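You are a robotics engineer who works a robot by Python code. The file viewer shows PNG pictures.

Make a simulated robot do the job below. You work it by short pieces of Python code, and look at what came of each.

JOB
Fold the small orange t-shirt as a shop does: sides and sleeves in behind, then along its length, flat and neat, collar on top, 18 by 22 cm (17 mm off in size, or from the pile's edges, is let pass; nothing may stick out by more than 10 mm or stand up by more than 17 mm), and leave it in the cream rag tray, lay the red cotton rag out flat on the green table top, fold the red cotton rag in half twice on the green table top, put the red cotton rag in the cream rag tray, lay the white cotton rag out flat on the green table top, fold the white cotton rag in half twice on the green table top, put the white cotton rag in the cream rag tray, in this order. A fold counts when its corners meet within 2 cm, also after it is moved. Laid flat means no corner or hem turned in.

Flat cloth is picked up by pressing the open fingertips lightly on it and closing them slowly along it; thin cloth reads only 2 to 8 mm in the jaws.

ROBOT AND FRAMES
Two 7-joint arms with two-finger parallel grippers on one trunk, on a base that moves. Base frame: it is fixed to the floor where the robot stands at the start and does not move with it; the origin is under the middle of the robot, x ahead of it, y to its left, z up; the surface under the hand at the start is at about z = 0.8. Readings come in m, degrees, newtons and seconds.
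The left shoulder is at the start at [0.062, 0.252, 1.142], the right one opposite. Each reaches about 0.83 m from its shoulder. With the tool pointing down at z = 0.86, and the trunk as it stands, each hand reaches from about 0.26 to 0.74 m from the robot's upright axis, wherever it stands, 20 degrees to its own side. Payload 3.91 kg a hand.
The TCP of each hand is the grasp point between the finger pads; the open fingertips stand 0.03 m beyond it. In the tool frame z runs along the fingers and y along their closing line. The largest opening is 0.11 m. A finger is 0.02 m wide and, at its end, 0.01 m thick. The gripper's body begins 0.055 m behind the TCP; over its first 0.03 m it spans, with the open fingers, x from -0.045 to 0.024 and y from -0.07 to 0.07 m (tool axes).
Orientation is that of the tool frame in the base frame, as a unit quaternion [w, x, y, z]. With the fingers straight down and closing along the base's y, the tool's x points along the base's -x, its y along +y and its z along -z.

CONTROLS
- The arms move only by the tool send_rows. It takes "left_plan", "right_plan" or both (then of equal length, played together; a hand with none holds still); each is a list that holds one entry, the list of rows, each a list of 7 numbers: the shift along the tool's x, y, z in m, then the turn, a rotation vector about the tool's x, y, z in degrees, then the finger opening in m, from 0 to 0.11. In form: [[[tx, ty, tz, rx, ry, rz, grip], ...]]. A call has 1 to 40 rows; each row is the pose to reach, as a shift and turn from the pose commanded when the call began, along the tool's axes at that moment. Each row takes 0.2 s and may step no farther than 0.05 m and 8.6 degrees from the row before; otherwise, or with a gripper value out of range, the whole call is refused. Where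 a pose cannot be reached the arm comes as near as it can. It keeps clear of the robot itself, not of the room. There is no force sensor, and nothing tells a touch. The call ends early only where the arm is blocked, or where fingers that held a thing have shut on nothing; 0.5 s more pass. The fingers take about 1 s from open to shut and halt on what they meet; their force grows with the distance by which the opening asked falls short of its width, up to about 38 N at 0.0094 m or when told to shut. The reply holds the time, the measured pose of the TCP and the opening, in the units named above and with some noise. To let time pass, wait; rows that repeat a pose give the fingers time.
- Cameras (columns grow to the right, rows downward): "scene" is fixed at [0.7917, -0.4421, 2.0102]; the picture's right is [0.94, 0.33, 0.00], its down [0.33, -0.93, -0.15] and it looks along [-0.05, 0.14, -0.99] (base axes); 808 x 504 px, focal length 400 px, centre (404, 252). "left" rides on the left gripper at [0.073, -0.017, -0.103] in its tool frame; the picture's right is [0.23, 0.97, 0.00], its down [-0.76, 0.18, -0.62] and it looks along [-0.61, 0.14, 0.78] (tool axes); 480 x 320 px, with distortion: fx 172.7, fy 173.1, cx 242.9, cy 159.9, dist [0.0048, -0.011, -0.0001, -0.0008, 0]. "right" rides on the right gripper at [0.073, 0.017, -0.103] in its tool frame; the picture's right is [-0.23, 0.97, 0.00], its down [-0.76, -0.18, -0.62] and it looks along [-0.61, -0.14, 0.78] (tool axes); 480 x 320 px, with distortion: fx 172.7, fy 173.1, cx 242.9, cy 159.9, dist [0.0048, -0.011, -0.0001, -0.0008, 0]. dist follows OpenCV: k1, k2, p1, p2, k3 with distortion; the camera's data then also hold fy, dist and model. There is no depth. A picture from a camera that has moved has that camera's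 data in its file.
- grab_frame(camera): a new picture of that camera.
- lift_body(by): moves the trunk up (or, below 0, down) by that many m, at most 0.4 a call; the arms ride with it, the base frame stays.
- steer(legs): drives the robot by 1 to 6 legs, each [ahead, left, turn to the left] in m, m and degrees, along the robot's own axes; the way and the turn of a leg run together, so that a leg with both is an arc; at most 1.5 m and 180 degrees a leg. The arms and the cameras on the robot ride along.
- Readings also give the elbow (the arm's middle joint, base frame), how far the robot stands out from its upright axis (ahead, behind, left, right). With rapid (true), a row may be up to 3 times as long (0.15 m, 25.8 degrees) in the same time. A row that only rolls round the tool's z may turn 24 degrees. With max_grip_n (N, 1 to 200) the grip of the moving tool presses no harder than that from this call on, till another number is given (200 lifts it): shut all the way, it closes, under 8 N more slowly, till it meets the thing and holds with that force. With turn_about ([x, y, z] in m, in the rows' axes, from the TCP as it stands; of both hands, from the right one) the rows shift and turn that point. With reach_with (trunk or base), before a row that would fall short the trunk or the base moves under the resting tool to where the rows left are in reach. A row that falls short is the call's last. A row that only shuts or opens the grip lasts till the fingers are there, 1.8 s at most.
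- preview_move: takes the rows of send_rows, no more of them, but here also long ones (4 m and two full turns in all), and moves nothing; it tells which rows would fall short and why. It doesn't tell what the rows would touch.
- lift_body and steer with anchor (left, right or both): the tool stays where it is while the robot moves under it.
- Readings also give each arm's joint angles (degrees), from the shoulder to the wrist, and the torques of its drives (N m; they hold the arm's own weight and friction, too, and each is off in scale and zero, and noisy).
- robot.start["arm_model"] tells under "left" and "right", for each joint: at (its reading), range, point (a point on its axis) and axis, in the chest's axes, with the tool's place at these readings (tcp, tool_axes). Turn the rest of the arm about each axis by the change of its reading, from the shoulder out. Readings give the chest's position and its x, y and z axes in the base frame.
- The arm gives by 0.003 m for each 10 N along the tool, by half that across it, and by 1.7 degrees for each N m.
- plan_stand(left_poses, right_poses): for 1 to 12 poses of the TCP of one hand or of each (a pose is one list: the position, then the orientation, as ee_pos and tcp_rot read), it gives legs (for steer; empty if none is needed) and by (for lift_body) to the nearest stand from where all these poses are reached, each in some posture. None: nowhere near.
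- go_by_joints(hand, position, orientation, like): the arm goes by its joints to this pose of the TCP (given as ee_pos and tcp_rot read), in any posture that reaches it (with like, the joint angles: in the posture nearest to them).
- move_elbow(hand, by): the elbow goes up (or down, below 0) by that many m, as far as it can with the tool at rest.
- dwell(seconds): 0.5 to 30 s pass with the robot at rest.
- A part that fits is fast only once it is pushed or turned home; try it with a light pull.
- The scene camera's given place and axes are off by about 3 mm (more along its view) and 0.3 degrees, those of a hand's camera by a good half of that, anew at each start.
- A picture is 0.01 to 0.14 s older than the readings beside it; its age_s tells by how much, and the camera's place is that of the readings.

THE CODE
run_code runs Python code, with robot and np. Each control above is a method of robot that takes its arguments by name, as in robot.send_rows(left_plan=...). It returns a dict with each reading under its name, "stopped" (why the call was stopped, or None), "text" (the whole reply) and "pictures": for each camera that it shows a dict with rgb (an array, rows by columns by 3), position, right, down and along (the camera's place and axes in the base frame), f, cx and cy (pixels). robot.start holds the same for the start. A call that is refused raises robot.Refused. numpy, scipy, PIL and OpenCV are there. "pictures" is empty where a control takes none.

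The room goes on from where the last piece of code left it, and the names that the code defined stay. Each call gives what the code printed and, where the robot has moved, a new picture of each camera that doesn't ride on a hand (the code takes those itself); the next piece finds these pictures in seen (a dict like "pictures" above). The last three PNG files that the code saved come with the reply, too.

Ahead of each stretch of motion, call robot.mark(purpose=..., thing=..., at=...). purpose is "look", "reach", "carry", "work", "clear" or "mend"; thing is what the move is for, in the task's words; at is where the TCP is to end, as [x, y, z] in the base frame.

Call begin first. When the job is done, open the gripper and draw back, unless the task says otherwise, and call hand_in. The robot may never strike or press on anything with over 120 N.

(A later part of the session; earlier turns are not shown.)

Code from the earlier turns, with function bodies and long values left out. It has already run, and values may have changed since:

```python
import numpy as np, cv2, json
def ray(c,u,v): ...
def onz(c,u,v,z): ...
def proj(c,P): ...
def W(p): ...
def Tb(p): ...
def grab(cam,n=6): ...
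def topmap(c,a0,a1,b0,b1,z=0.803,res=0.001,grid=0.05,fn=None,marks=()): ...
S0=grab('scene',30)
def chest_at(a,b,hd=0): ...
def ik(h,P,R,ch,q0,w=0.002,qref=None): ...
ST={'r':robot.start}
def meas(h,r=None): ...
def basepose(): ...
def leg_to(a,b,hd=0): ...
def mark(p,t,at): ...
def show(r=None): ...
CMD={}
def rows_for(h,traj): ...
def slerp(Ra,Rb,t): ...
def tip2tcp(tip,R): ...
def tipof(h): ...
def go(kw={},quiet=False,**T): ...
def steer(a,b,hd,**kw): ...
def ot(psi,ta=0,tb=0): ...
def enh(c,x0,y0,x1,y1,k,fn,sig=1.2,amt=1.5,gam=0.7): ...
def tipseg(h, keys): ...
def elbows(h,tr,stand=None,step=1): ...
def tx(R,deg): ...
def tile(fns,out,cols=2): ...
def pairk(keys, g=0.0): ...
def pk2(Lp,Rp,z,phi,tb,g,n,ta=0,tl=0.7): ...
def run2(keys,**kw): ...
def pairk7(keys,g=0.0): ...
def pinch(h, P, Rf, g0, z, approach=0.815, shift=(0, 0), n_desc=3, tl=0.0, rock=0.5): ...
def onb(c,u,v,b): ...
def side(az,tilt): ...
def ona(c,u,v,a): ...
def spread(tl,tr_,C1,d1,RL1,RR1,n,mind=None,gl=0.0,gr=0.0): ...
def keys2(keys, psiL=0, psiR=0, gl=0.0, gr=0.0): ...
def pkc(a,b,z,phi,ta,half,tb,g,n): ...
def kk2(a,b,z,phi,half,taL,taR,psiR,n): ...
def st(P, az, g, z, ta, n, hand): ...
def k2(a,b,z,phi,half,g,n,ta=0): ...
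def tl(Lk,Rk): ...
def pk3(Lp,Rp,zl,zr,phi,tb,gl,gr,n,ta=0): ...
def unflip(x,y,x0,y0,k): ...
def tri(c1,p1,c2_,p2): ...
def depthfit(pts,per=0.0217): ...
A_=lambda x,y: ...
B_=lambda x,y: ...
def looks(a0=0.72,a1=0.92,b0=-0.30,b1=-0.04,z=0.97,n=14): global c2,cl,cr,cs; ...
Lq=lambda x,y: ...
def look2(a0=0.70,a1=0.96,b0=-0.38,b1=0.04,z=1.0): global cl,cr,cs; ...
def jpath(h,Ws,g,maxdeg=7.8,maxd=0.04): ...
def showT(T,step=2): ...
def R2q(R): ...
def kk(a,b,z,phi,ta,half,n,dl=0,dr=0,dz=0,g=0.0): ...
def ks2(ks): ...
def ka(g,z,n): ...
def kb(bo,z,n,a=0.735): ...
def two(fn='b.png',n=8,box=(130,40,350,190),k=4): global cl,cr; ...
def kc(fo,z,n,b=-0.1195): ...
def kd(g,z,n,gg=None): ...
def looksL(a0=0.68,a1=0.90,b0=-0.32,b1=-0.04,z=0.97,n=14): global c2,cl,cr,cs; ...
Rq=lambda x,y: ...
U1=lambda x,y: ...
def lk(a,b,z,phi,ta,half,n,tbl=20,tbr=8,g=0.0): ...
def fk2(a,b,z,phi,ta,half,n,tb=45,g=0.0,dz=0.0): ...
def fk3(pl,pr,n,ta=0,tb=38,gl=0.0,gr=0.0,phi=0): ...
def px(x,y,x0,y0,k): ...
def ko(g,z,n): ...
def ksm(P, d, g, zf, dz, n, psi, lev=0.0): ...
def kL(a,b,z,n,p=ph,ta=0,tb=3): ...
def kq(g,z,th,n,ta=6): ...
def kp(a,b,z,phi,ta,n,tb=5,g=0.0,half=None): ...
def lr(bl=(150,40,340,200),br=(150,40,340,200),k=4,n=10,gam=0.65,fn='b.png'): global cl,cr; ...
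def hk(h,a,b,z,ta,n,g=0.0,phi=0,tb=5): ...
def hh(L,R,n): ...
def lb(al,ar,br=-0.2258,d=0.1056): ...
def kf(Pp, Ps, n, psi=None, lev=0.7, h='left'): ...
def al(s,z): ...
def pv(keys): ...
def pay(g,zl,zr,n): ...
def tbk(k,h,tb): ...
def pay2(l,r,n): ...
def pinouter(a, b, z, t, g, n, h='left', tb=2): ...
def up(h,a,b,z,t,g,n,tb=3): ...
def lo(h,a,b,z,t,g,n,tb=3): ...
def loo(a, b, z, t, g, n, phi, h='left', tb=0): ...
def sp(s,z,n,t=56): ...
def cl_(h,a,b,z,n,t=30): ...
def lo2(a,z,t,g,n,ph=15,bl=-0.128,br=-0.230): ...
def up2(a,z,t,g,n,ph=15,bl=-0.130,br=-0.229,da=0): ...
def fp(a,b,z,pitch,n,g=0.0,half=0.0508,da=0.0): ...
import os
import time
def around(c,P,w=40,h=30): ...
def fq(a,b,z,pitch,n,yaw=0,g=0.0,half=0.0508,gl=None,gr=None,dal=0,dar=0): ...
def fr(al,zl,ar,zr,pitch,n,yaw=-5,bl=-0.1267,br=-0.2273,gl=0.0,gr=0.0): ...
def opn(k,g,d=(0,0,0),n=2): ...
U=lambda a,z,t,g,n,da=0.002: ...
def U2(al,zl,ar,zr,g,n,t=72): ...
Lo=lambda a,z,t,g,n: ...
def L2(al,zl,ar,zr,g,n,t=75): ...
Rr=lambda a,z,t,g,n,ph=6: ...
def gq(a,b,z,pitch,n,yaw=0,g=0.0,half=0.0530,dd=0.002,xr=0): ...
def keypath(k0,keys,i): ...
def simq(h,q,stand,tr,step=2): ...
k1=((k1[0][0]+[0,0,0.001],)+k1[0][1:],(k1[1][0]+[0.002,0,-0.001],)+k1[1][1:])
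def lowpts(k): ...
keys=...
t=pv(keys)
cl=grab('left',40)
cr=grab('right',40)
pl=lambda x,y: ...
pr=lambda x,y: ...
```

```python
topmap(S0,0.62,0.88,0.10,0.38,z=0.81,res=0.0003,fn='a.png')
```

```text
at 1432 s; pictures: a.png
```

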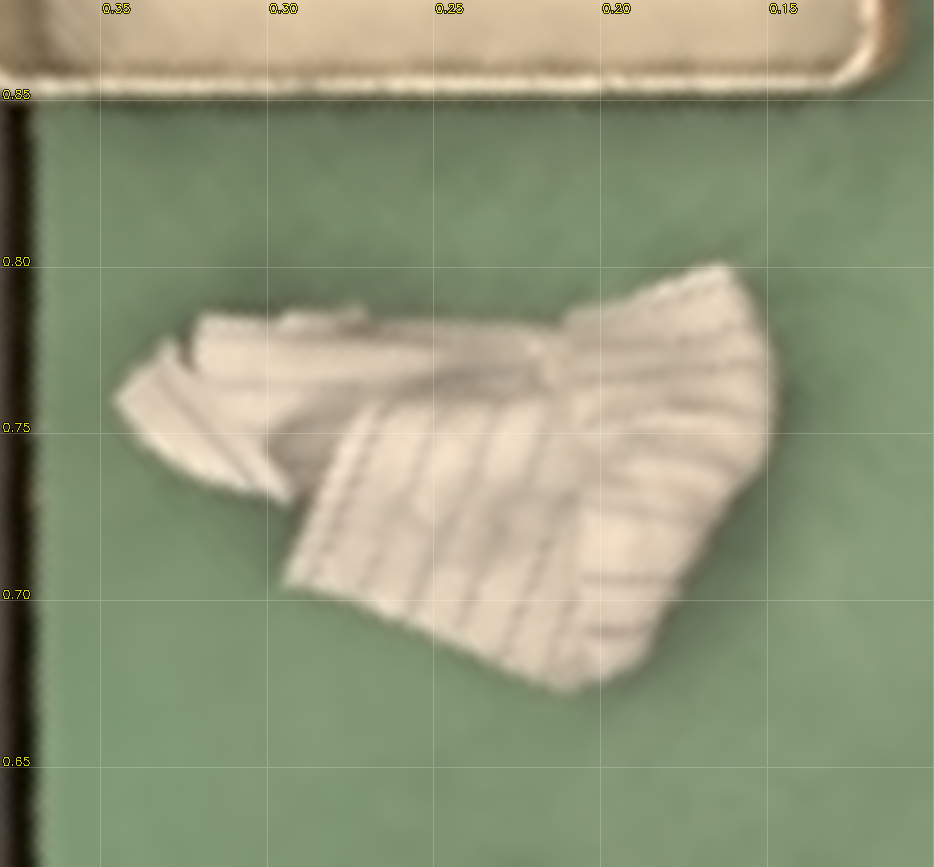

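```python
keys=[gq(0.94,0.208,0.91,34,2,2,g=0.04),gq(0.91,0.19,0.96,26,3,6,g=0.04,half=0.06),gq(0.86,0.155,0.985,18,3,11,g=0.04,half=0.07)]
t=pv(keys); print(t[:200])
L,R=ks2(keys); E=[e[0] for e in elbows('left',L,step=2)]; print(E)
if 'every row' in t and max(e[1] for e in E)<=0.435:
    mark('clear','red cotton rag',(0.85,0.23,1.01))
    run2(keys); show()
    cl=grab('left',12); cr=grab('right',12)
    enh(cl,0,0,480,320,2,'l.png',gam=1.0); enh(cr,0,0,480,320,2,'r.png',gam=1.0); tile(['l.png','r.png'],'b.png')
```

```text
every row is in reach
[[0.53, 0.42, 1.04], [0.53, 0.42, 1.06], [0.54, 0.43, 1.08], [0.53, 0.43, 1.09], [0.53, 0.43, 1.1]]
left t 1433.8 tip [0.8479 0.2248 0.9828] err mm [ 0.5  0.9 -0.4] deg [ 0.1 -0.2  0.3] open 0.0403 q [104  31 -66  89  76 -85 -44] tq [20.12, 1.1, 7.85, 1.73]
right t 1433.8 tip [0.8732 0.0867 0.9866] err mm [ 0.4  0.6 -0.3] deg [-0.1 -0.2  0.2] open 0.0398 q [  95    5  -49   82   45 -108  -34] tq [16.23, -2.36, 5.8, 2.1]
t 1433.8 stopped None base [ 0.282 -0.041 14.1  ] chest [ 0.324 -0.03   1.155]
  left [0.838  0.2306 1.0105] z [ 0.33 -0.19 -0.92] x [-0.07  0.97 -0.23] open 0.0403 q [104.5, 30.9, -66.1, 88.7, 75.8, -85.4, -44.3] elb [0.53 0.43 1.1 ]
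  right [0.8647 0.0819 1.015 ] z [ 0.28  0.16 -0.95] x [ 0.23 -0.97 -0.09] open 0.0398 q [94.8, 5.4, -49.3, 82.4, 45.3, -107.9, -34.2] elb [ 0.71 -0.2   1.04]
at 1434 s; pictures: scene, b.png
```

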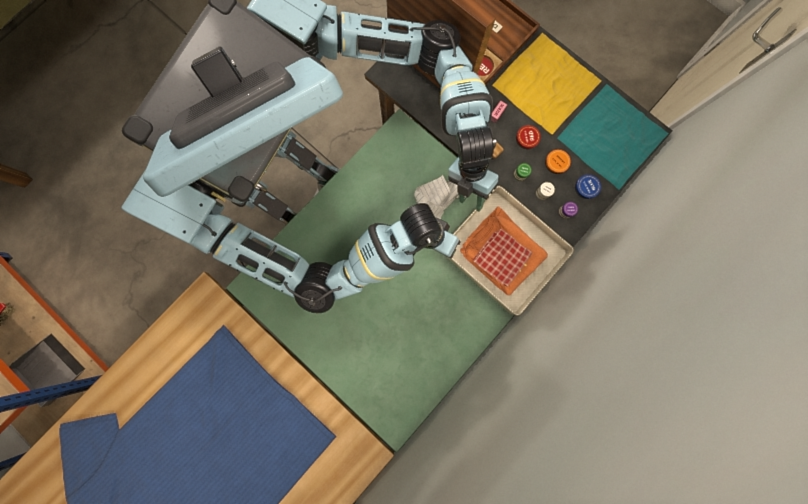

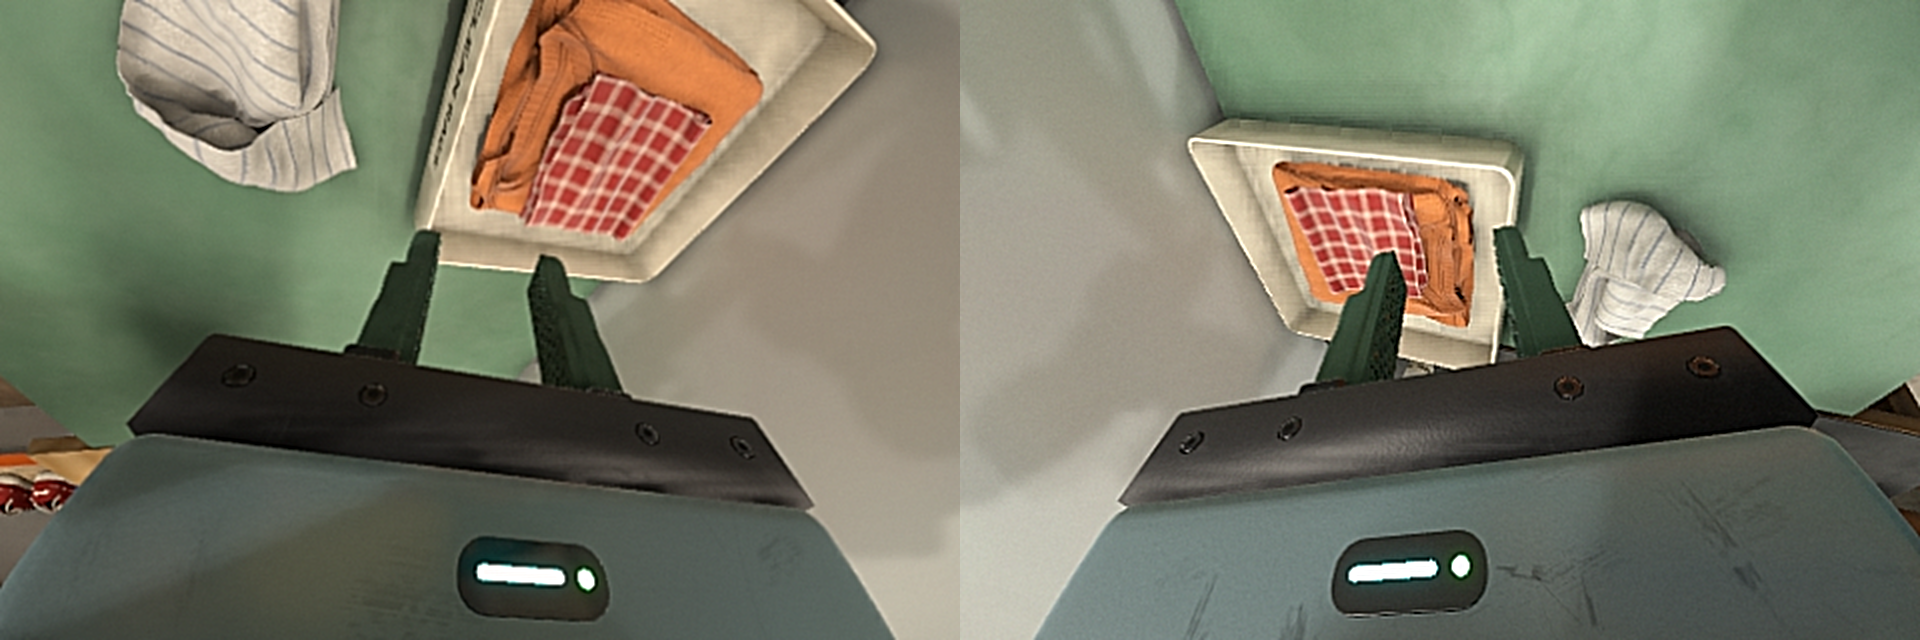

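```python
lr((45,0,195,110),(285,85,400,185),7,20,gam=1.1)
c=grab('scene',10); topmap(c,0.85,1.16,0.08,0.39,z=0.83,res=0.0004,fn='a.png')
```

```text
cams [0.7823 0.3184 1.0842] [ 0.8375 -0.0082  1.1002]
at 1434 s; pictures: a.png
```

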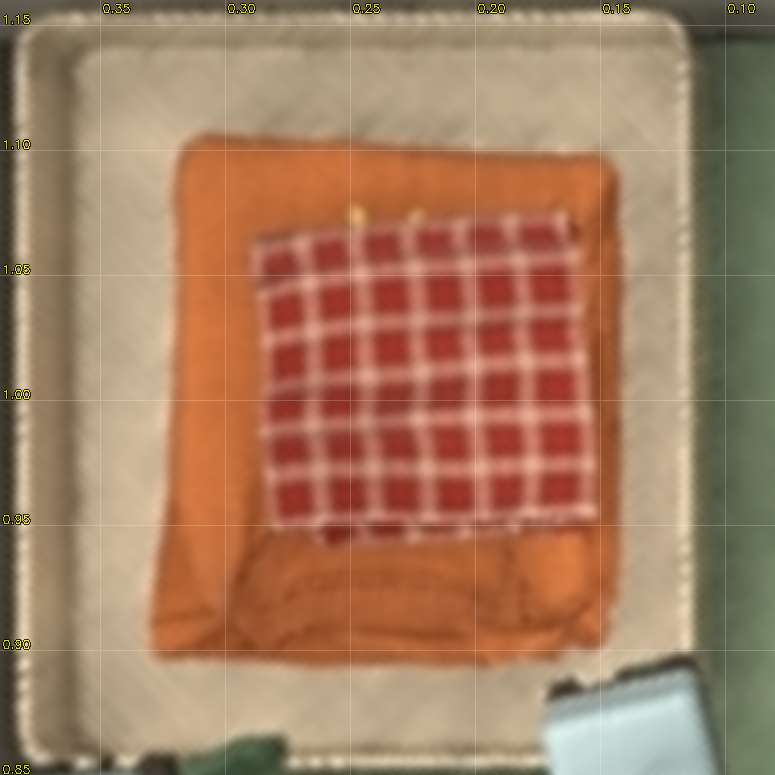

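View b.png

```text
The path b.png is not an absolute path, it should start with `/`. Maybe you meant /b.png?
```

```python
lr((45,0,195,110),(285,85,400,185),7,20,gam=1.1,fn='w.png')
```

```text
cams [0.7823 0.3184 1.0842] [ 0.8375 -0.0082  1.1002]
at 1434 s; pictures: none, as the robot has not moved
```

```python
print(os.path.exists('w.png') and os.path.getsize('w.png'))
enh(cl,45,0,195,110,6,'a.png',gam=1.0); enh(cr,285,85,400,185,6,'b.png',gam=1.0)
```

```text
947089
at 1434 s; pictures: a.png, b.png
```

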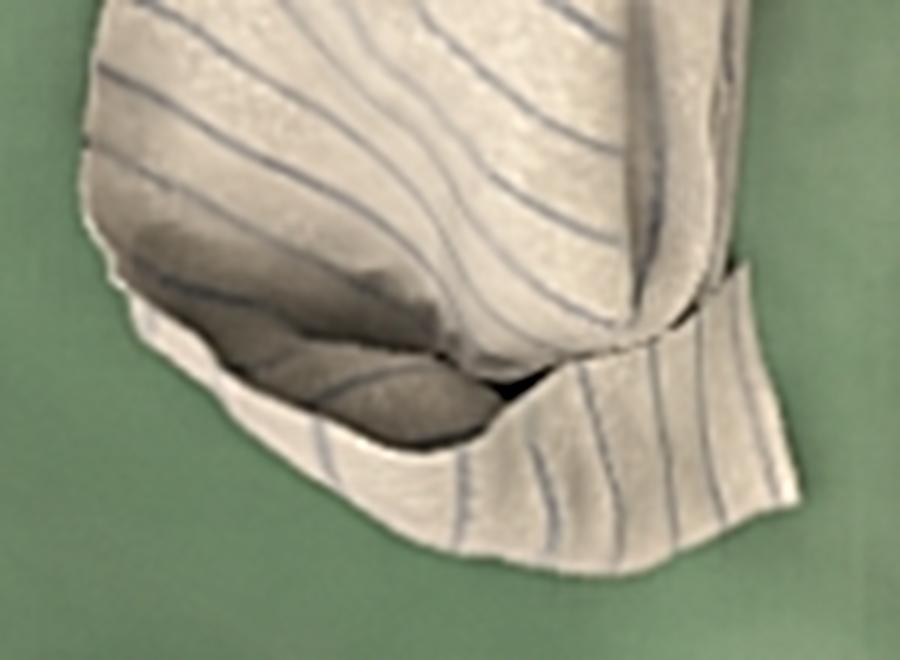

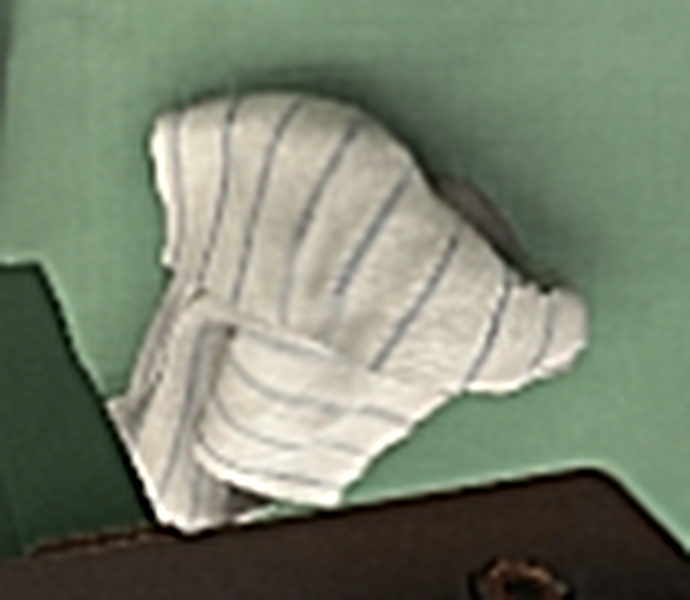

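```python
pl=lambda x,y:(45+x/6-0.5,y/6-0.5); pr=lambda x,y:(285+x/6-0.5,85+y/6-0.5)
print('c2',tri(cl,pl(745,262),cr,pr(165,263)))
print('tip',tri(cl,pl(800,500),cr,pr(158,118)))
# hem/stripe crossings
for a_,b_ in (((700,318),(205,292)),((655,345),(237,312)),((583,362),(285,332)),((530,395),(328,348)),((462,442),(375,368)),((320,415),(468,388))):
    print(tri(cl,pl(*a_),cr,pr(*b_)))
print('outer')
for a_,b_ in (((722,525),(237,98)),((675,550),(302,100)),((618,572),(360,122)),((552,565),(410,175)),((455,550),(457,235)),((340,490),(512,280))):
    print(tri(cl,pl(*a_),cr,pr(*b_)))
```

```text
c2 (array([0.7905, 0.2054, 0.8002]), np.float64(0.0005))
tip (array([0.8061, 0.1524, 0.8056]), np.float64(0.0002))
(array([0.7805, 0.1995, 0.8205]), np.float64(0.0013))
(array([0.7721, 0.1967, 0.8316]), np.float64(0.0011))
(array([0.7596, 0.1942, 0.8406]), np.float64(0.0004))
(array([0.7505, 0.19  , 0.8501]), np.float64(0.001))
(array([0.7407, 0.1846, 0.8622]), np.float64(0.0007))
(array([0.7187, 0.1853, 0.8633]), np.float64(0.0003))
outer
(array([0.7873, 0.1423, 0.8082]), np.float64(0.0001))
(array([0.7744, 0.1371, 0.8159]), np.float64(0.0034))
(array([0.7617, 0.1354, 0.8271]), np.float64(0.0034))
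(array([0.7486, 0.1421, 0.8378]), np.float64(0.0035))
(array([0.7337, 0.1505, 0.8485]), np.float64(0.0006))
(array([0.7159, 0.1611, 0.8487]), np.float64(0.0018))
at 1434 s; pictures: none, as the robot has not moved
```

```python
st=(0.07,-0.12,0)
ch=chest_at(*st)
q=np.array(ST['r']['left_joint angles'])
for tilt in (0,8):
    R=tx(ot(-20,tilt,0),0.7)
    q2,err,deg,pts=ik('left',tip2tcp(np.array([0.708,0.245,0.802]),R),R,ch,q)
    print(tilt,err,deg,np.round(q2),pts[3].round(2))
print(leg_to(*st))
```

```text
0 8.78121136089266e-06 0.004669348490906304 [ 95.  35. -68.  53.  72. -87.  -5.] [0.41 0.3  1.05]
8 5.876416370541581e-06 0.005467834363012765 [ 91.  41. -66.  65.  68. -81.   1.] [0.38 0.33 1.04]
[-0.2207965480824991, -0.05271578522507645, -14.100000000000003]
at 1434 s; pictures: none, as the robot has not moved
```

```python
mark('reach','white cotton rag',(0.708,0.245,0.832))
steer(*st)
print(tipof('left'),tipof('right'))
RW=tx(ot(-20,0,0),0.7)
ks=[((0.68,0.16,0.95),slerp(CMD['left'][1],RW,0.6),0.04,6),((0.708,0.245,0.895),RW,0.04,5)]
tr=tipseg('left',ks)
print(robot.preview_move(left_plan=[rows_for('left',tr)])['text'][:200]); print(elbows('left',tr,step=3))
```

```text
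['stands out: [0.64, 0.29, 0.48, 0.33]']
t 1435.4 stopped None base [ 0.067 -0.119  0.3  ] chest [ 0.108 -0.124  1.155]
  left [0.6709 0.0031 1.0122] z [ 0.27 -0.27 -0.92] x [ 0.17  0.96 -0.22] open 0.0403 q [104.5, 30.8, -66.2, 88.7, 75.7, -85.4, -44.3] elb [0.43 0.28 1.1 ]
  right [ 0.6602 -0.1474  1.0169] z [ 0.32  0.09 -0.94] x [-0.01 -1.   -0.09] open 0.0398 q [94.7, 5.4, -49.3, 82.5, 45.3, -107.8, -34.2] elb [ 0.45 -0.38  1.04]
[ 0.6791 -0.0049  0.9845] [ 0.6697 -0.1448  0.9886]
every row is in reach
[([0.42, 0.29, 1.1], 0, [105, 32, -66, 89, 75, -88, -38]), ([0.4, 0.32, 1.1], 0, [104, 38, -66, 87, 76, -92, -22]), ([0.39, 0.33, 1.09], 0, [103, 41, -66, 79, 75, -96, -11]), ([0.4, 0.32, 1.09], 0, [103, 38, -67, 63, 74, -96, -4]), ([0.41, 0.31, 1.09], 0, [103, 36, -67, 56, 74, -96, -3])]
at 1435 s; pictures: scene
```

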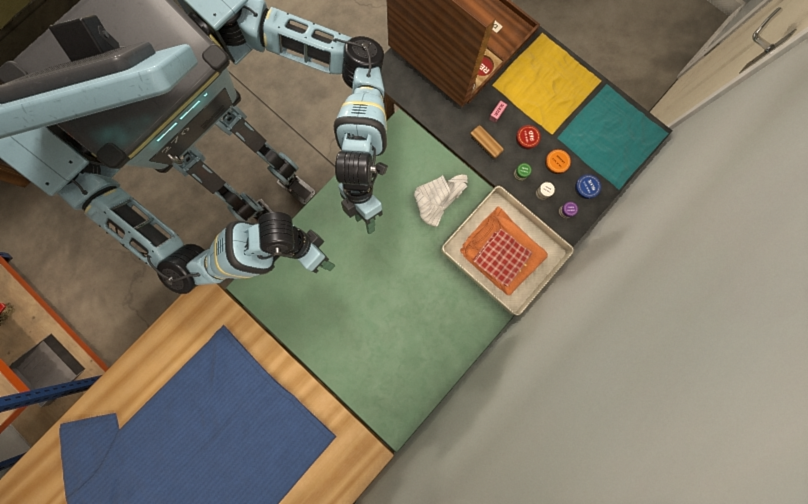

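```python
go(left=tr); show()
cl=grab('left',12); cr=grab('right',12)
enh(cl,110,20,380,230,4,'b.png',gam=1.0)
topmap(cl,0.65,0.80,0.15,0.35,0.804,0.00025,0.01,'a.png')
```

```text
left t 1438.0 tip [0.7102 0.2462 0.8924] err mm [ 2.3  1.2 -2.6] deg [0.1 0.3 0. ] open 0.0403 q [102  36 -66  55  72 -96  -4] tq [22.0, 3.29, 5.91, 2.78]
t 1438.0 stopped None base [ 0.067 -0.119  0.3  ] chest [ 0.112 -0.122  1.155]
  left [0.7105 0.2465 0.9224] z [-0.01 -0.01 -1.  ] x [-0.94  0.34  0.01] open 0.0403 q [101.9, 36.0, -65.9, 54.9, 72.4, -96.5, -4.3] elb [0.41 0.3  1.09]
  right [ 0.6633 -0.1461  1.0151] z [ 0.32  0.09 -0.94] x [-0.01 -1.   -0.09] open 0.0398 q [94.8, 5.3, -49.3, 82.4, 45.3, -107.9, -34.2] elb [ 0.45 -0.38  1.04]
at 1438 s; pictures: scene, b.png, a.png
```

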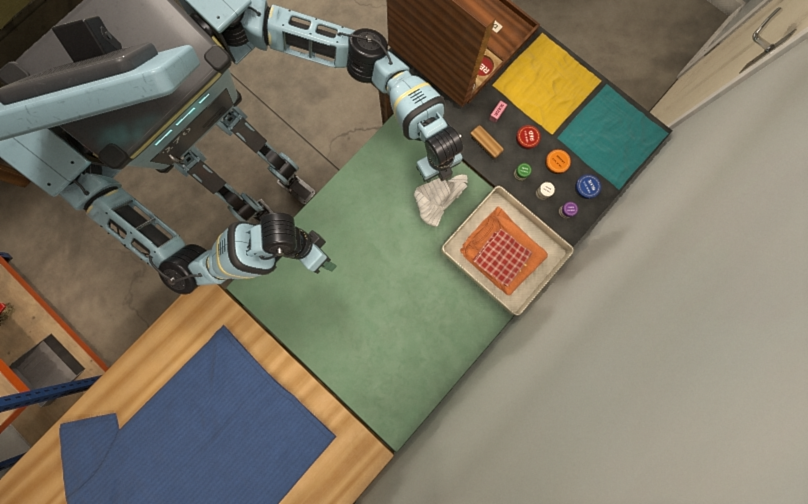

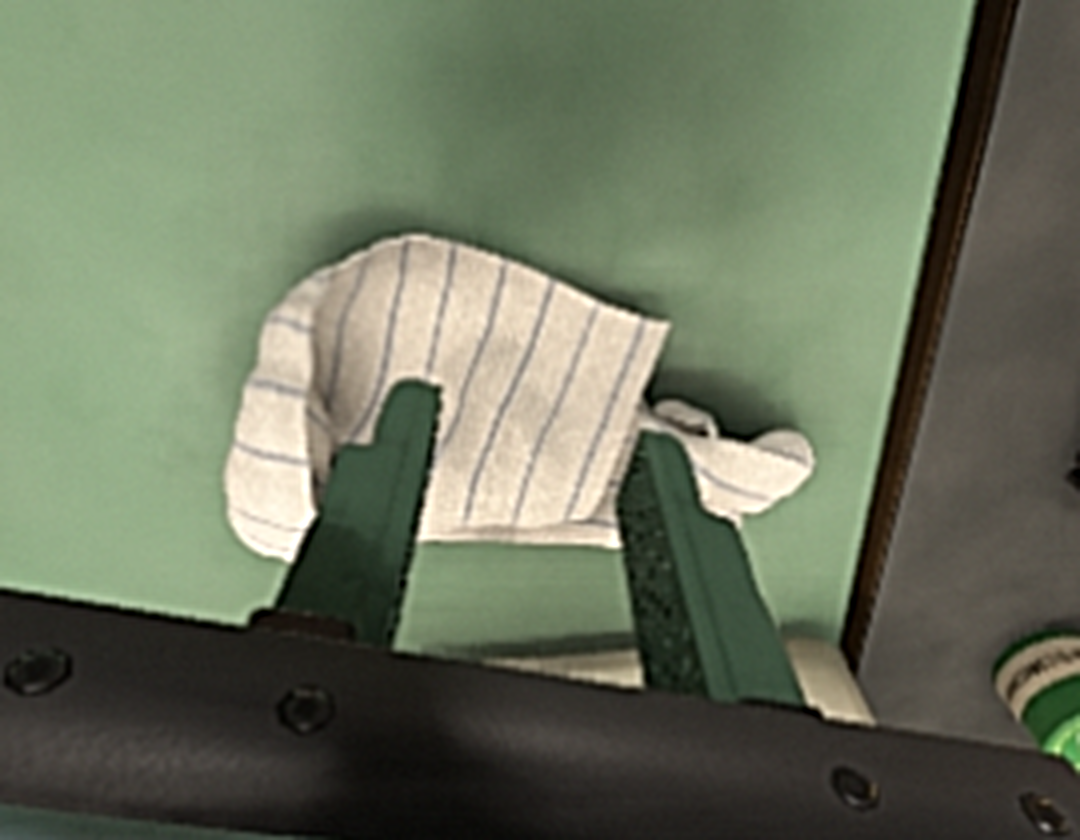

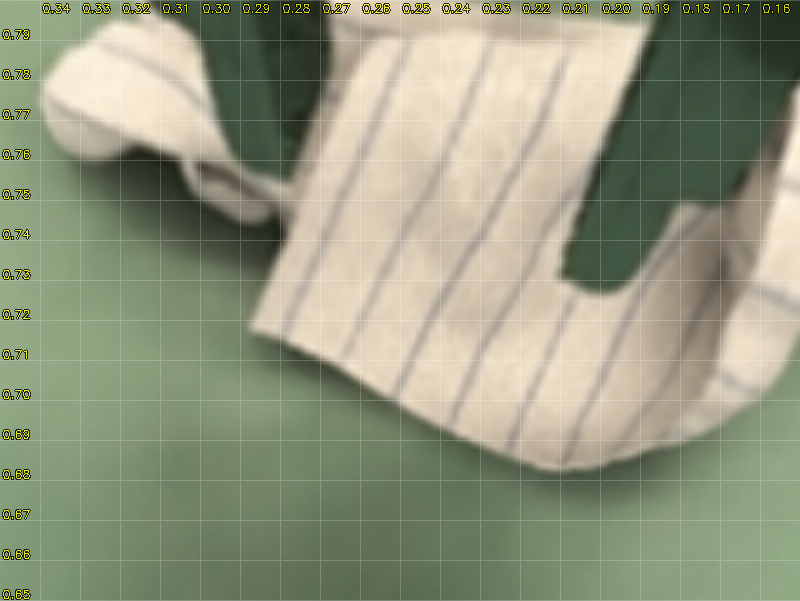

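```python
P1=(110+669/4-0.5,20+322/4-0.5)
for z in (0.802,0.81,0.82):
    p=Tb(onz(cl,*P1,z)); print(z,p.round(4),proj(cr,W(p)).round(1), proj(S0,W(p-np.array([0.004,-0.007,0]))).round(1))
enh(cr,0,0,480,320,2,'a.png',gam=1.0)
enh(S0,405,165,475,235,12,'b.png',gam=1.0)
```

```text
0.802 [0.718  0.2877 0.802 ] [280.8 203.5] [444.  177.5]
0.81 [0.7151 0.2865 0.81  ] [281.3 205.5] [443.3 176.3]
0.82 [0.7115 0.2851 0.82  ] [282.  208.2] [442.4 174.8]
at 1438 s; pictures: a.png, b.png
```

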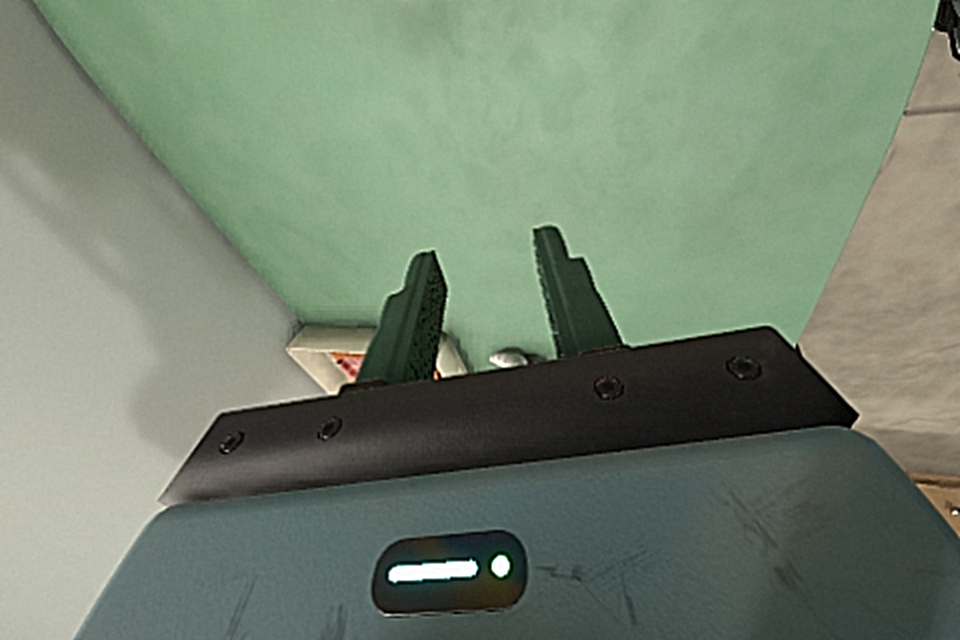

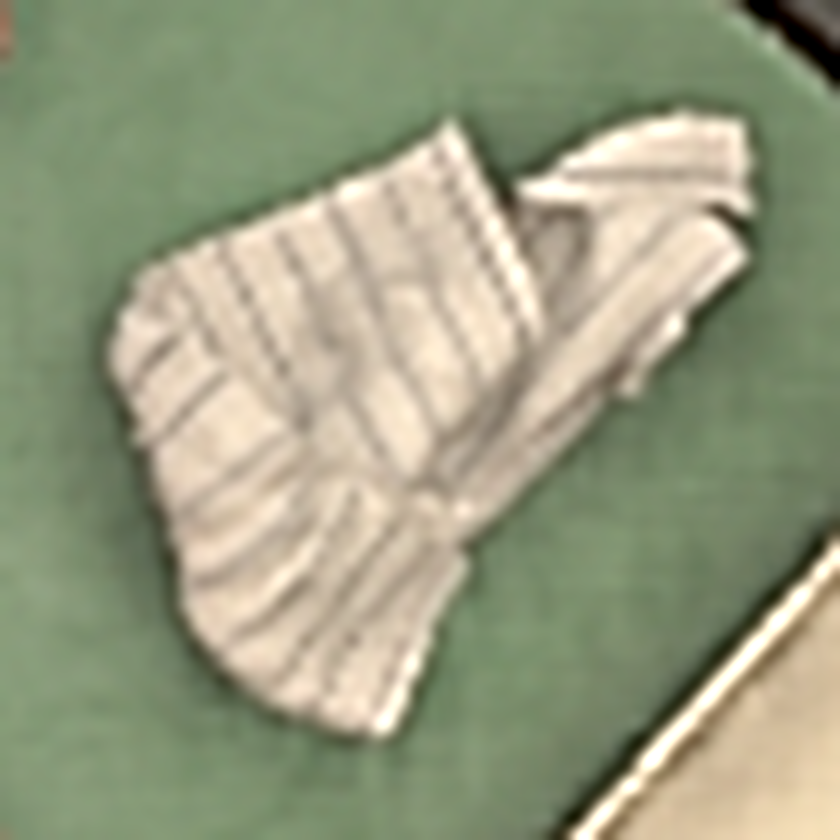

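```python
kk=gq(0.86,0.155,0.985,18,3,11,g=0.04,half=0.07)[1]
Rw=np.array([W(kk[1][:,i]) for i in range(3)]).T
print(W(np.array([1.,0,0])), W(np.array([0,0,0.])))
cR=dict(cr); cR['position']=W(np.array([0.8375,-0.0082,1.1002]))
Rc=np.array([W(meas('right')[1][:,i]) for i in range(3)]).T
for k in ('right','down','along'): cR[k]=Rw@Rc.T@np.array(cr[k])
print('c1',tri(cl,P1,cR,(340.3,167.8)))
print('check c2',proj(cR,W(np.array([0.7905,0.2054,0.8002]))),pr(165,263))
pl2=lambda x,y:(110+x/4-0.5,20+y/4-0.5)
# stripe ends on the near hem: left picture vs right picture
for a_,b_ in (((641,317),(345,485)),((597,303),(372,455)),((554,282),(408,425))):
    print(tri(cl,pl2(*a_),cR,pr(*b_)))
```

```text
[ 0.9198 -0.3923  0.    ] [0. 0. 0.]
c1 (array([0.7122, 0.2852, 0.8166]), np.float64(0.0012))
check c2 [311.9679 128.0142] (312.0, 128.33333333333334)
(array([0.7108, 0.2775, 0.8153]), np.float64(0.0004))
(array([0.7064, 0.2647, 0.8114]), np.float64(0.0004))
(array([0.6998, 0.252 , 0.8075]), np.float64(0.0))
at 1438 s; pictures: none, as the robot has not moved
```

```python
topmap(S0,0.40,0.95,0.15,0.70,z=0.815,res=0.0008,fn='a.png')
def lo1(h,a,b,z,t,az,g,n,tb=0):
    r=np.radians(t); f=np.array([np.cos(np.radians(az)),np.sin(np.radians(az))]); s=g/2*np.cos(r)
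    return hk(h,a+s*f[0],b+s*f[1],z+g/2*np.sin(r),t,n,g=g,phi=az,tb=tb)
az=-38; f=np.array([np.cos(np.radians(az)),np.sin(np.radians(az))]); C1=np.array([0.7122,0.2852])
S=C1-0.012*f; E=C1+0.021*f
ks=[lo1('left',0.685,0.285,0.875,28,-5,0.034,6),lo1('left',*(S-0.008*f),0.835,52,az,0.034,6),lo1('left',*S,0.8115,55,az,0.034,3),lo1('left',*E,0.8115,55,az,0.034,4)]
tr=tipseg('left',ks)
print(robot.preview_move(left_plan=[rows_for('left',tr)])['text'][:200])
q=np.array(ST['r']['left_joint angles']); ch=chest_at(*basepose())
for p,R,g in tr[::2]+[tr[-1]]:
    q,err,deg,pts=ik('left',p,R,ch,q); print(np.round(q).astype(int),'elb',pts[3].round(2),'wr',pts[5].round(3),'cam',(p+R@np.array([0.073,-0.017,-0.103])).round(3))
print(lowpts([ks[2]]))
```

```text
every row is in reach
[101  40 -67  64  71 -94 -12] elb [0.39 0.33 1.08] wr [0.691 0.247 1.112] cam [0.626 0.274 1.021]
[ 99  48 -68  77  68 -85 -31] elb [0.36 0.36 1.08] wr [0.652 0.255 1.102] cam [0.62  0.312 1.007]
[ 95  55 -69  86  67 -73 -53] elb [0.33 0.39 1.08] wr [0.615 0.277 1.087] cam [0.625 0.347 0.997]
[ 91  61 -68  89  70 -59 -73] elb [0.3  0.41 1.07] wr [0.59  0.309 1.065] cam [0.633 0.374 0.981]
[ 85  64 -66  87  80 -46 -92] elb [0.28 0.42 1.07] wr [0.576 0.343 1.035] cam [0.641 0.394 0.955]
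[  77   64  -59   82   98  -40 -120] elb [0.27 0.42 1.05] wr [0.569 0.379 1.003] cam [0.652 0.411 0.93 ]
[  71   62  -52   76  109  -39 -139] elb [0.27 0.42 1.03] wr [0.569 0.397 0.975] cam [0.66  0.418 0.909]
[  69   60  -51   74  112  -38 -144] elb [0.27 0.41 1.02] wr [0.57  0.397 0.954] cam [0.662 0.417 0.889]
[  71   57  -52   72  110  -38 -143] elb [0.28 0.4  1.01] wr [0.583 0.386 0.954] cam [0.675 0.407 0.889]
[  73   55  -53   70  108  -38 -142] elb [0.29 0.39 1.01] wr [0.596 0.376 0.954] cam [0.688 0.396 0.889]
[  73   55  -53   70  108  -38 -142] elb [0.29 0.39 1.01] wr [0.596 0.376 0.954] cam [0.688 0.396 0.889]
[[[0.596, 0.319, 0.818], [0.639, 0.373, 0.818]]]
at 1438 s; pictures: scene, a.png
```

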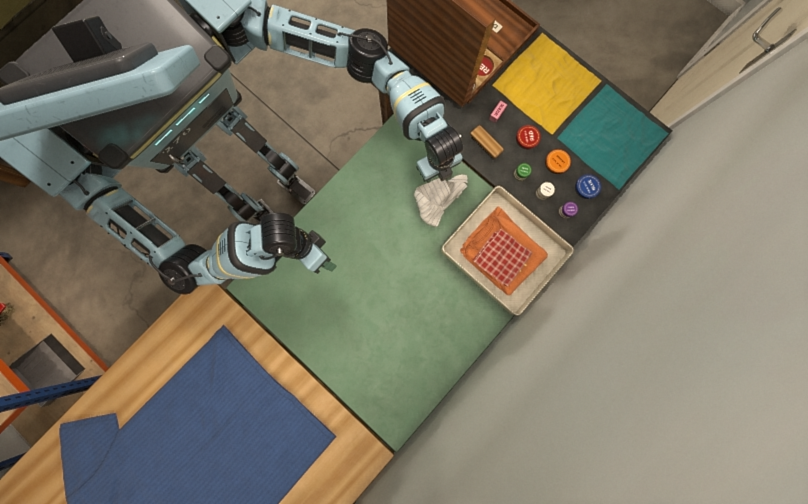

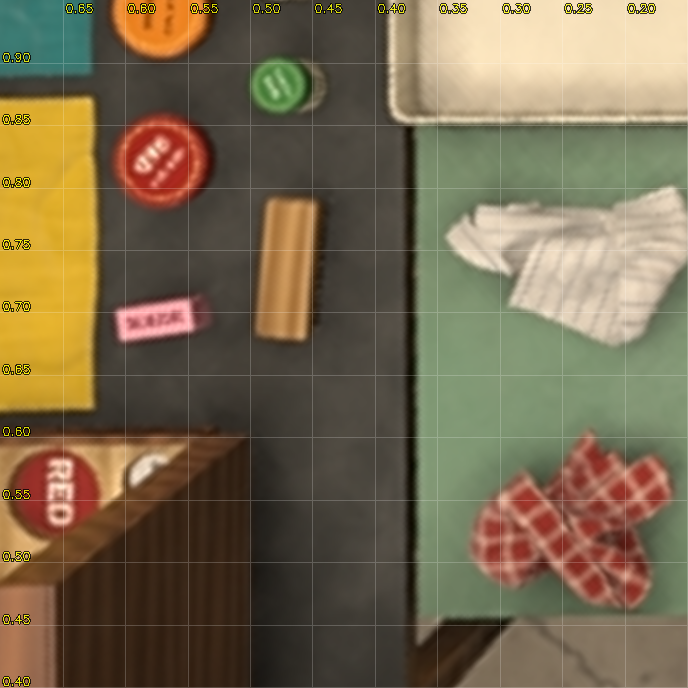

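```python
for z in (0.80,0.81,0.82):
    m=topmap(cl,0.64,0.70,0.35,0.42,z,0.0005,0).mean(0); s=topmap(S0,0.64,0.70,0.35,0.42,z,0.0005,0).mean(0)
    B_=np.arange(0.42,0.35,-0.0005)
    print(z)
    print(' L',[(round(b,3),int(v[0]),int(v[1])) for b,v in list(zip(B_,m))[40:120:4]])
    print(' S',[(round(b,3),int(v[0]),int(v[1])) for b,v in list(zip(B_,s))[40:120:4]])
```

```text
0.8
 L [(np.float64(0.4), 89, 84), (np.float64(0.398), 90, 84), (np.float64(0.396), 90, 85), (np.float64(0.394), 90, 85), (np.float64(0.392), 90, 85), (np.float64(0.39), 89, 84), (np.float64(0.388), 88, 83), (np.float64(0.386), 88, 83), (np.float64(0.384), 87, 83), (np.float64(0.382), 87, 83), (np.float64(0.38), 87, 83), (np.float64(0.378), 87, 83), (np.float64(0.376), 44, 37), (np.float64(0.374), 40, 29), (np.float64(0.372), 27, 17), (np.float64(0.37), 28, 19), (np.float64(0.368), 24, 17), (np.float64(0.366), 48, 54), (np.float64(0.364), 130, 152), (np.float64(0.362), 139, 164)]
 S [(np.float64(0.4), 81, 75), (np.float64(0.398), 80, 75), (np.float64(0.396), 80, 75), (np.float64(0.394), 79, 74), (np.float64(0.392), 79, 74), (np.float64(0.39), 79, 74), (np.float64(0.388), 81, 75), (np.float64(0.386), 82, 76), (np.float64(0.384), 74, 68), (np.float64(0.382), 55, 49), (np.float64(0.38), 33, 27), (np.float64(0.378), 20, 15), (np.float64(0.376), 28, 28), (np.float64(0.374), 59, 65), (np.float64(0.372), 99, 111), (np.float64(0.37), 127, 144), (np.float64(0.368), 133, 154), (np.float64(0.366), 129, 152), (np.float64(0.364), 126, 149), (np.float64(0.362), 126, 149)]
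0.81
 L [(np.float64(0.4), 87, 82), (np.float64(0.398), 88, 83), (np.float64(0.396), 88, 83), (np.float64(0.394), 89, 84), (np.float64(0.392), 90, 85), (np.float64(0.39), 90, 85), (np.float64(0.388), 91, 86), (np.float64(0.386), 91, 85), (np.float64(0.384), 90, 85), (np.float64(0.382), 89, 84), (np.float64(0.38), 88, 83), (np.float64(0.378), 88, 83), (np.float64(0.376), 88, 83), (np.float64(0.374), 88, 84), (np.float64(0.372), 80, 75), (np.float64(0.37), 41, 31), (np.float64(0.368), 32, 22), (np.float64(0.366), 28, 19), (np.float64(0.364), 27, 19), (np.float64(0.362), 24, 23)]
 S [(np.float64(0.4), 80, 75), (np.float64(0.398), 80, 75), (np.float64(0.396), 81, 75), (np.float64(0.394), 80, 75), (np.float64(0.392), 80, 75), (np.float64(0.39), 79, 74), (np.float64(0.388), 78, 73), (np.float64(0.386), 79, 74), (np.float64(0.384), 80, 75), (np.float64(0.382), 81, 76), (np.float64(0.38), 74, 68), (np.float64(0.378), 55, 48), (np.float64(0.376), 32, 26), (np.float64(0.374), 19, 15), (np.float64(0.372), 29, 29), (np.float64(0.37), 61, 67), (np.float64(0.368), 101, 114), (np.float64(0.366), 128, 145), (np.float64(0.364), 133, 154), (np.float64(0.362), 129, 152)]
0.82
 L [(np.float64(0.4), 85, 81), (np.float64(0.398), 86, 81), (np.float64(0.396), 87, 82), (np.float64(0.394), 87, 82), (np.float64(0.392), 88, 83), (np.float64(0.39), 88, 83), (np.float64(0.388), 89, 84), (np.float64(0.386), 90, 85), (np.float64(0.384), 91, 85), (np.float64(0.382), 91, 86), (np.float64(0.38), 91, 86), (np.float64(0.378), 90, 85), (np.float64(0.376), 89, 84), (np.float64(0.374), 88, 84), (np.float64(0.372), 88, 84), (np.float64(0.37), 88, 84), (np.float64(0.368), 89, 85), (np.float64(0.366), 61, 56), (np.float64(0.364), 43, 32), (np.float64(0.362), 28, 18)]
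 S [(np.float64(0.4), 78, 73), (np.float64(0.398), 79, 74), (np.float64(0.396), 80, 75), (np.float64(0.394), 80, 75), (np.float64(0.392), 81, 75), (np.float64(0.39), 80, 75), (np.float64(0.388), 80, 75), (np.float64(0.386), 79, 74), (np.float64(0.384), 78, 73), (np.float64(0.382), 78, 73), (np.float64(0.38), 80, 75), (np.float64(0.378), 81, 76), (np.float64(0.376), 73, 68), (np.float64(0.374), 54, 48), (np.float64(0.372), 31, 25), (np.float64(0.37), 19, 15), (np.float64(0.368), 30, 30), (np.float64(0.366), 64, 70), (np.float64(0.364), 104, 116), (np.float64(0.362), 129, 147)]
at 1438 s; pictures: none, as the robot has not moved
```

```python
ks=[lo1('left',0.685,0.285,0.875,26,-5,0.04,6),lo1('left',*(S-0.004*f),0.832,48,az,0.04,6),lo1('left',*S,0.8125,51,az,0.04,3)]
tr=tipseg('left',ks)
print(lowpts([ks[2]]))
t=robot.preview_move(left_plan=[rows_for('left',tr)])['text']; print(t[:100])
if 'every row' in t:
    go(left=tr); show()
    cl=grab('left',12)
    enh(cl,170,50,340,200,6,'b.png',gam=0.9)
    print(((proj(cl,W(np.array([0.7122,0.2852,0.8166])))-[170,50])*6).round(),((proj(cl,W(np.array([0.7122,0.2852,0.801])))-[170,50])*6).round())
```

```text
[[[0.598, 0.317, 0.828], [0.641, 0.372, 0.828]]]
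every row is in reach
Traceback (most recent call last):
  File "code590", line 6, in <module>
    go(left=tr); show()
    ~~^^^^^^^^^
  File "code27", line 5, in go
    r=robot.send_rows(**{h+'_plan':[rows_for(h,t[i:i+40])] for h,t in T.items()},**kw); ST['r']=r
Refused: row 1 steps farther than a row can; nothing moved
at 1438 s; pictures: scene
```

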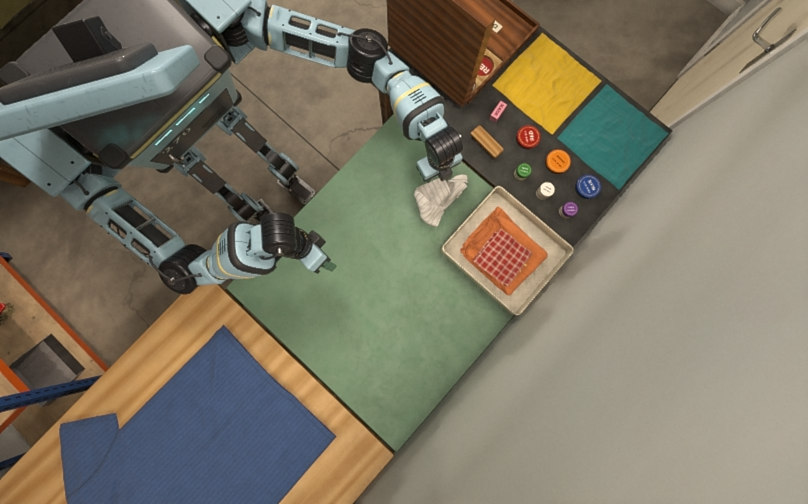

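```python
ks=[lo1('left',0.685,0.285,0.875,26,-5,0.04,10),lo1('left',*(S-0.004*f),0.832,48,az,0.04,6),lo1('left',*S,0.8125,51,az,0.04,3)]
tr=tipseg('left',ks)
go(left=tr); show()
cl=grab('left',12)
enh(cl,170,50,340,200,6,'b.png',gam=0.9)
print(((proj(cl,W(np.array([0.7122,0.2852,0.8166])))-[170,50])*6).round(),((proj(cl,W(np.array([0.7122,0.2852,0.801])))-[170,50])*6).round())
```

```text
left t 1442.1 tip [0.7141 0.2867 0.8278] err mm [ 1.4  1.8 -0.2] deg [0.2 0.1 0.2] open 0.0403 q [  73   60  -56   73  108  -40 -140] tq [14.14, 8.46, 7.15, 1.88]
t 1442.1 stopped None base [ 0.067 -0.119  0.3  ] chest [ 0.111 -0.122  1.155]
  left [0.6959 0.3008 0.847 ] z [ 0.61 -0.47 -0.64] x [0.61 0.79 0.  ] open 0.0403 q [73.0, 59.8, -55.8, 72.7, 108.2, -39.9, -139.5] elb [0.28 0.41 1.03]
  right [ 0.6626 -0.1465  1.0155] z [ 0.32  0.09 -0.94] x [-0.01 -1.   -0.09] open 0.0398 q [94.8, 5.3, -49.3, 82.4, 45.3, -107.8, -34.2] elb [ 0.45 -0.38  1.05]
[378. 463.] [305. 417.]
at 1442 s; pictures: scene, b.png
```

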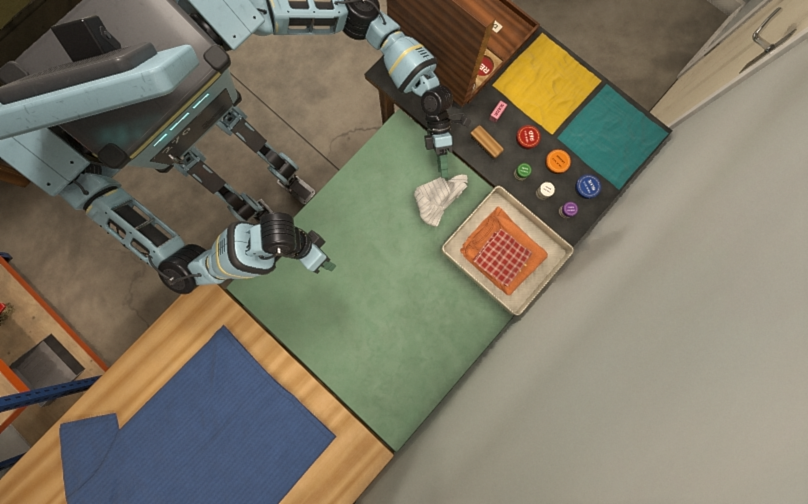

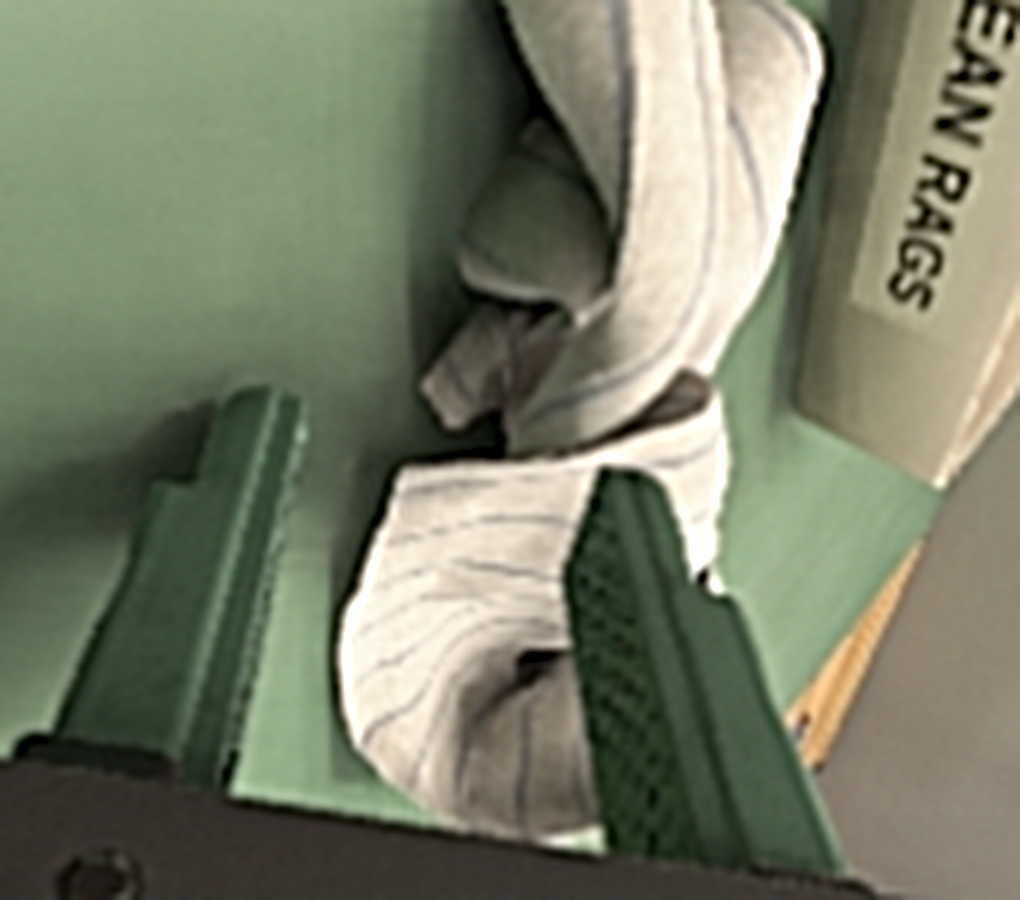

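```python
o2,d2=ray(cl,170+400/6-0.5,50+467/6-0.5); o2,d2=Tb(o2),Tb(d2)
o1=np.array([0.718,0.2877,0.802]); d1=np.array([0.7115,0.2851,0.82])-o1
t=np.linalg.lstsq(np.stack([d1,-d2],1),o2-o1,rcond=None)[0]; print(o1+t[0]*d1,o2+t[1]*d2)
print([onb(cl,170+400/6-0.5,50+467/6-0.5,b) for b in (0.283,0.285,0.287)])
ks=[lo1('left',*(C1-0.002*f),0.8115,51,az,0.04,2),lo1('left',*(C1+0.012*f),0.8115,51,az,0.04,3)]
go(left=tipseg('left',ks)); show()
cl=grab('left',12); enh(cl,170,50,340,200,6,'b.png',gam=0.9)
```

```text
[0.7119 0.2853 0.8188] [0.7136 0.2855 0.8194]
[array([0.7145, 0.283 , 0.8178]), array([0.7138, 0.285 , 0.8191]), array([0.7131, 0.287 , 0.8204])]
left t 1443.4 tip [0.7312 0.2737 0.8274] err mm [-0.4  3.3  0.7] deg [0.7 0.4 0.3] open 0.0403 q [  77   57  -59   70  107  -40 -138] tq [14.8, 3.96, 5.52, 2.97]
t 1443.4 stopped None base [ 0.067 -0.119  0.3  ] chest [ 0.11  -0.122  1.155]
  left [0.713  0.2876 0.8469] z [ 0.6  -0.46 -0.65] x [0.61 0.79 0.01] open 0.0403 q [76.8, 56.9, -59.1, 70.0, 106.6, -39.8, -137.7] elb [0.3  0.39 1.03]
  right [ 0.6622 -0.1461  1.0156] z [ 0.32  0.09 -0.94] x [-0.01 -1.   -0.09] open 0.0398 q [94.8, 5.3, -49.3, 82.4, 45.3, -107.8, -34.2] elb [ 0.45 -0.38  1.05]
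at 1443 s; pictures: scene, b.png
```

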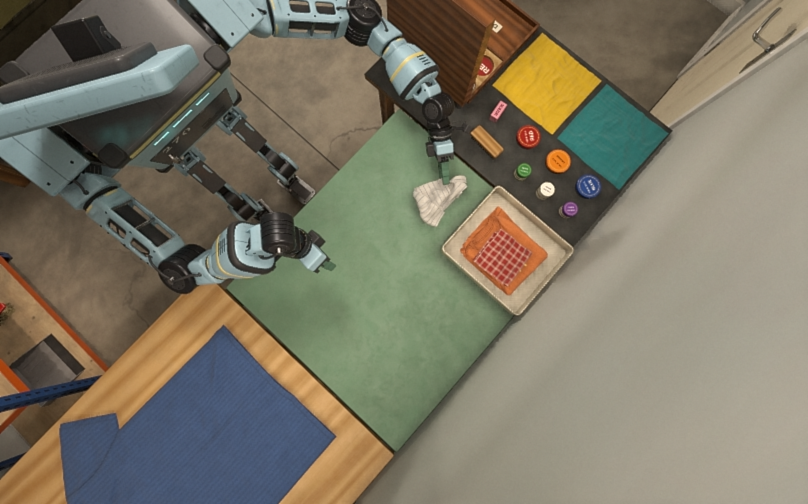

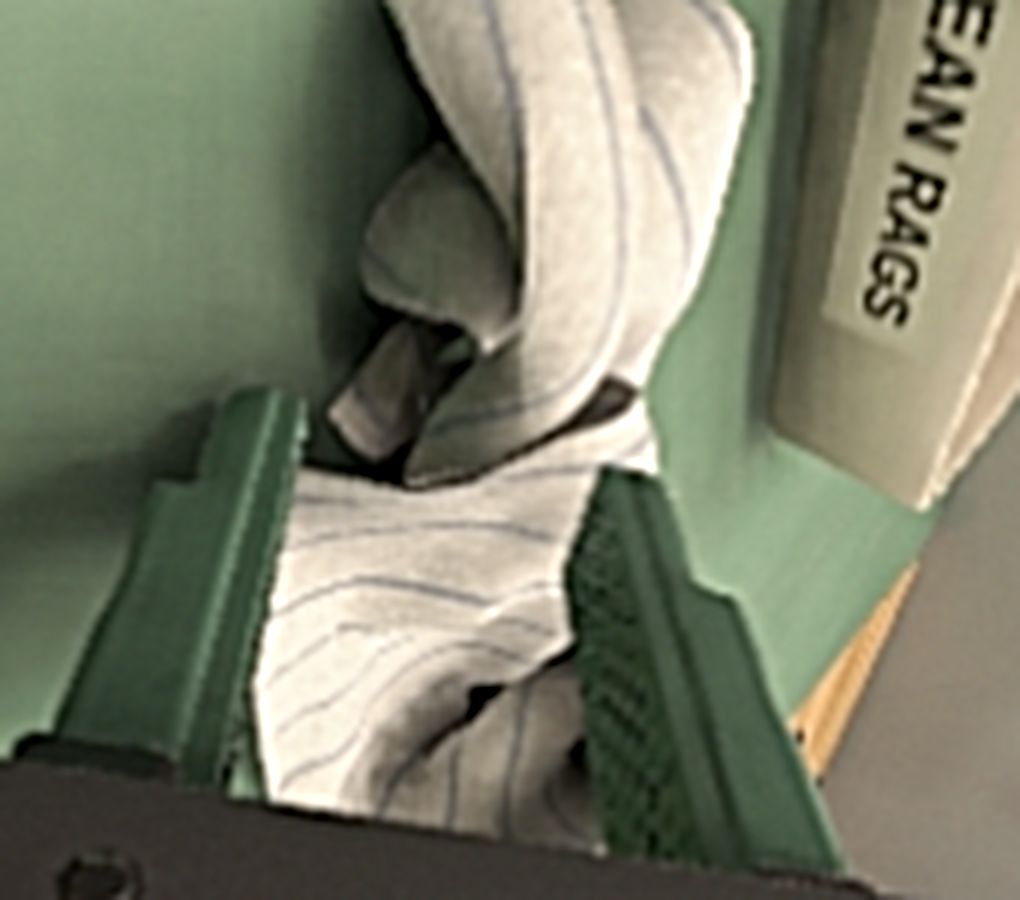

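```python
cl=grab('left',30); enh(cl,200,100,270,180,11,'b.png',gam=1.3)
c=grab('scene',16); topmap(c,0.66,0.80,0.16,0.36,z=0.82,res=0.00025,grid=0.02,fn='a.png')
p,R=meas('left'); y=R[:,1]*np.sign(R[2,1]); T=p+0.03*R[:,2]-0.0201*y
for d in (0,0.01,0.02):
    print(d,[((proj(cl,W(T-d*R[:,2]+s*R[:,0]))-[200,100]+0.5)*11).round().tolist() for s in (0.01,0,-0.01)])
```

```text
0 [[247.0, 173.0], [227.0, 291.0], [209.0, 400.0]]
0.01 [[234.0, 233.0], [214.0, 355.0], [195.0, 467.0]]
0.02 [[219.0, 301.0], [198.0, 427.0], [179.0, 542.0]]
at 1443 s; pictures: b.png, a.png
```

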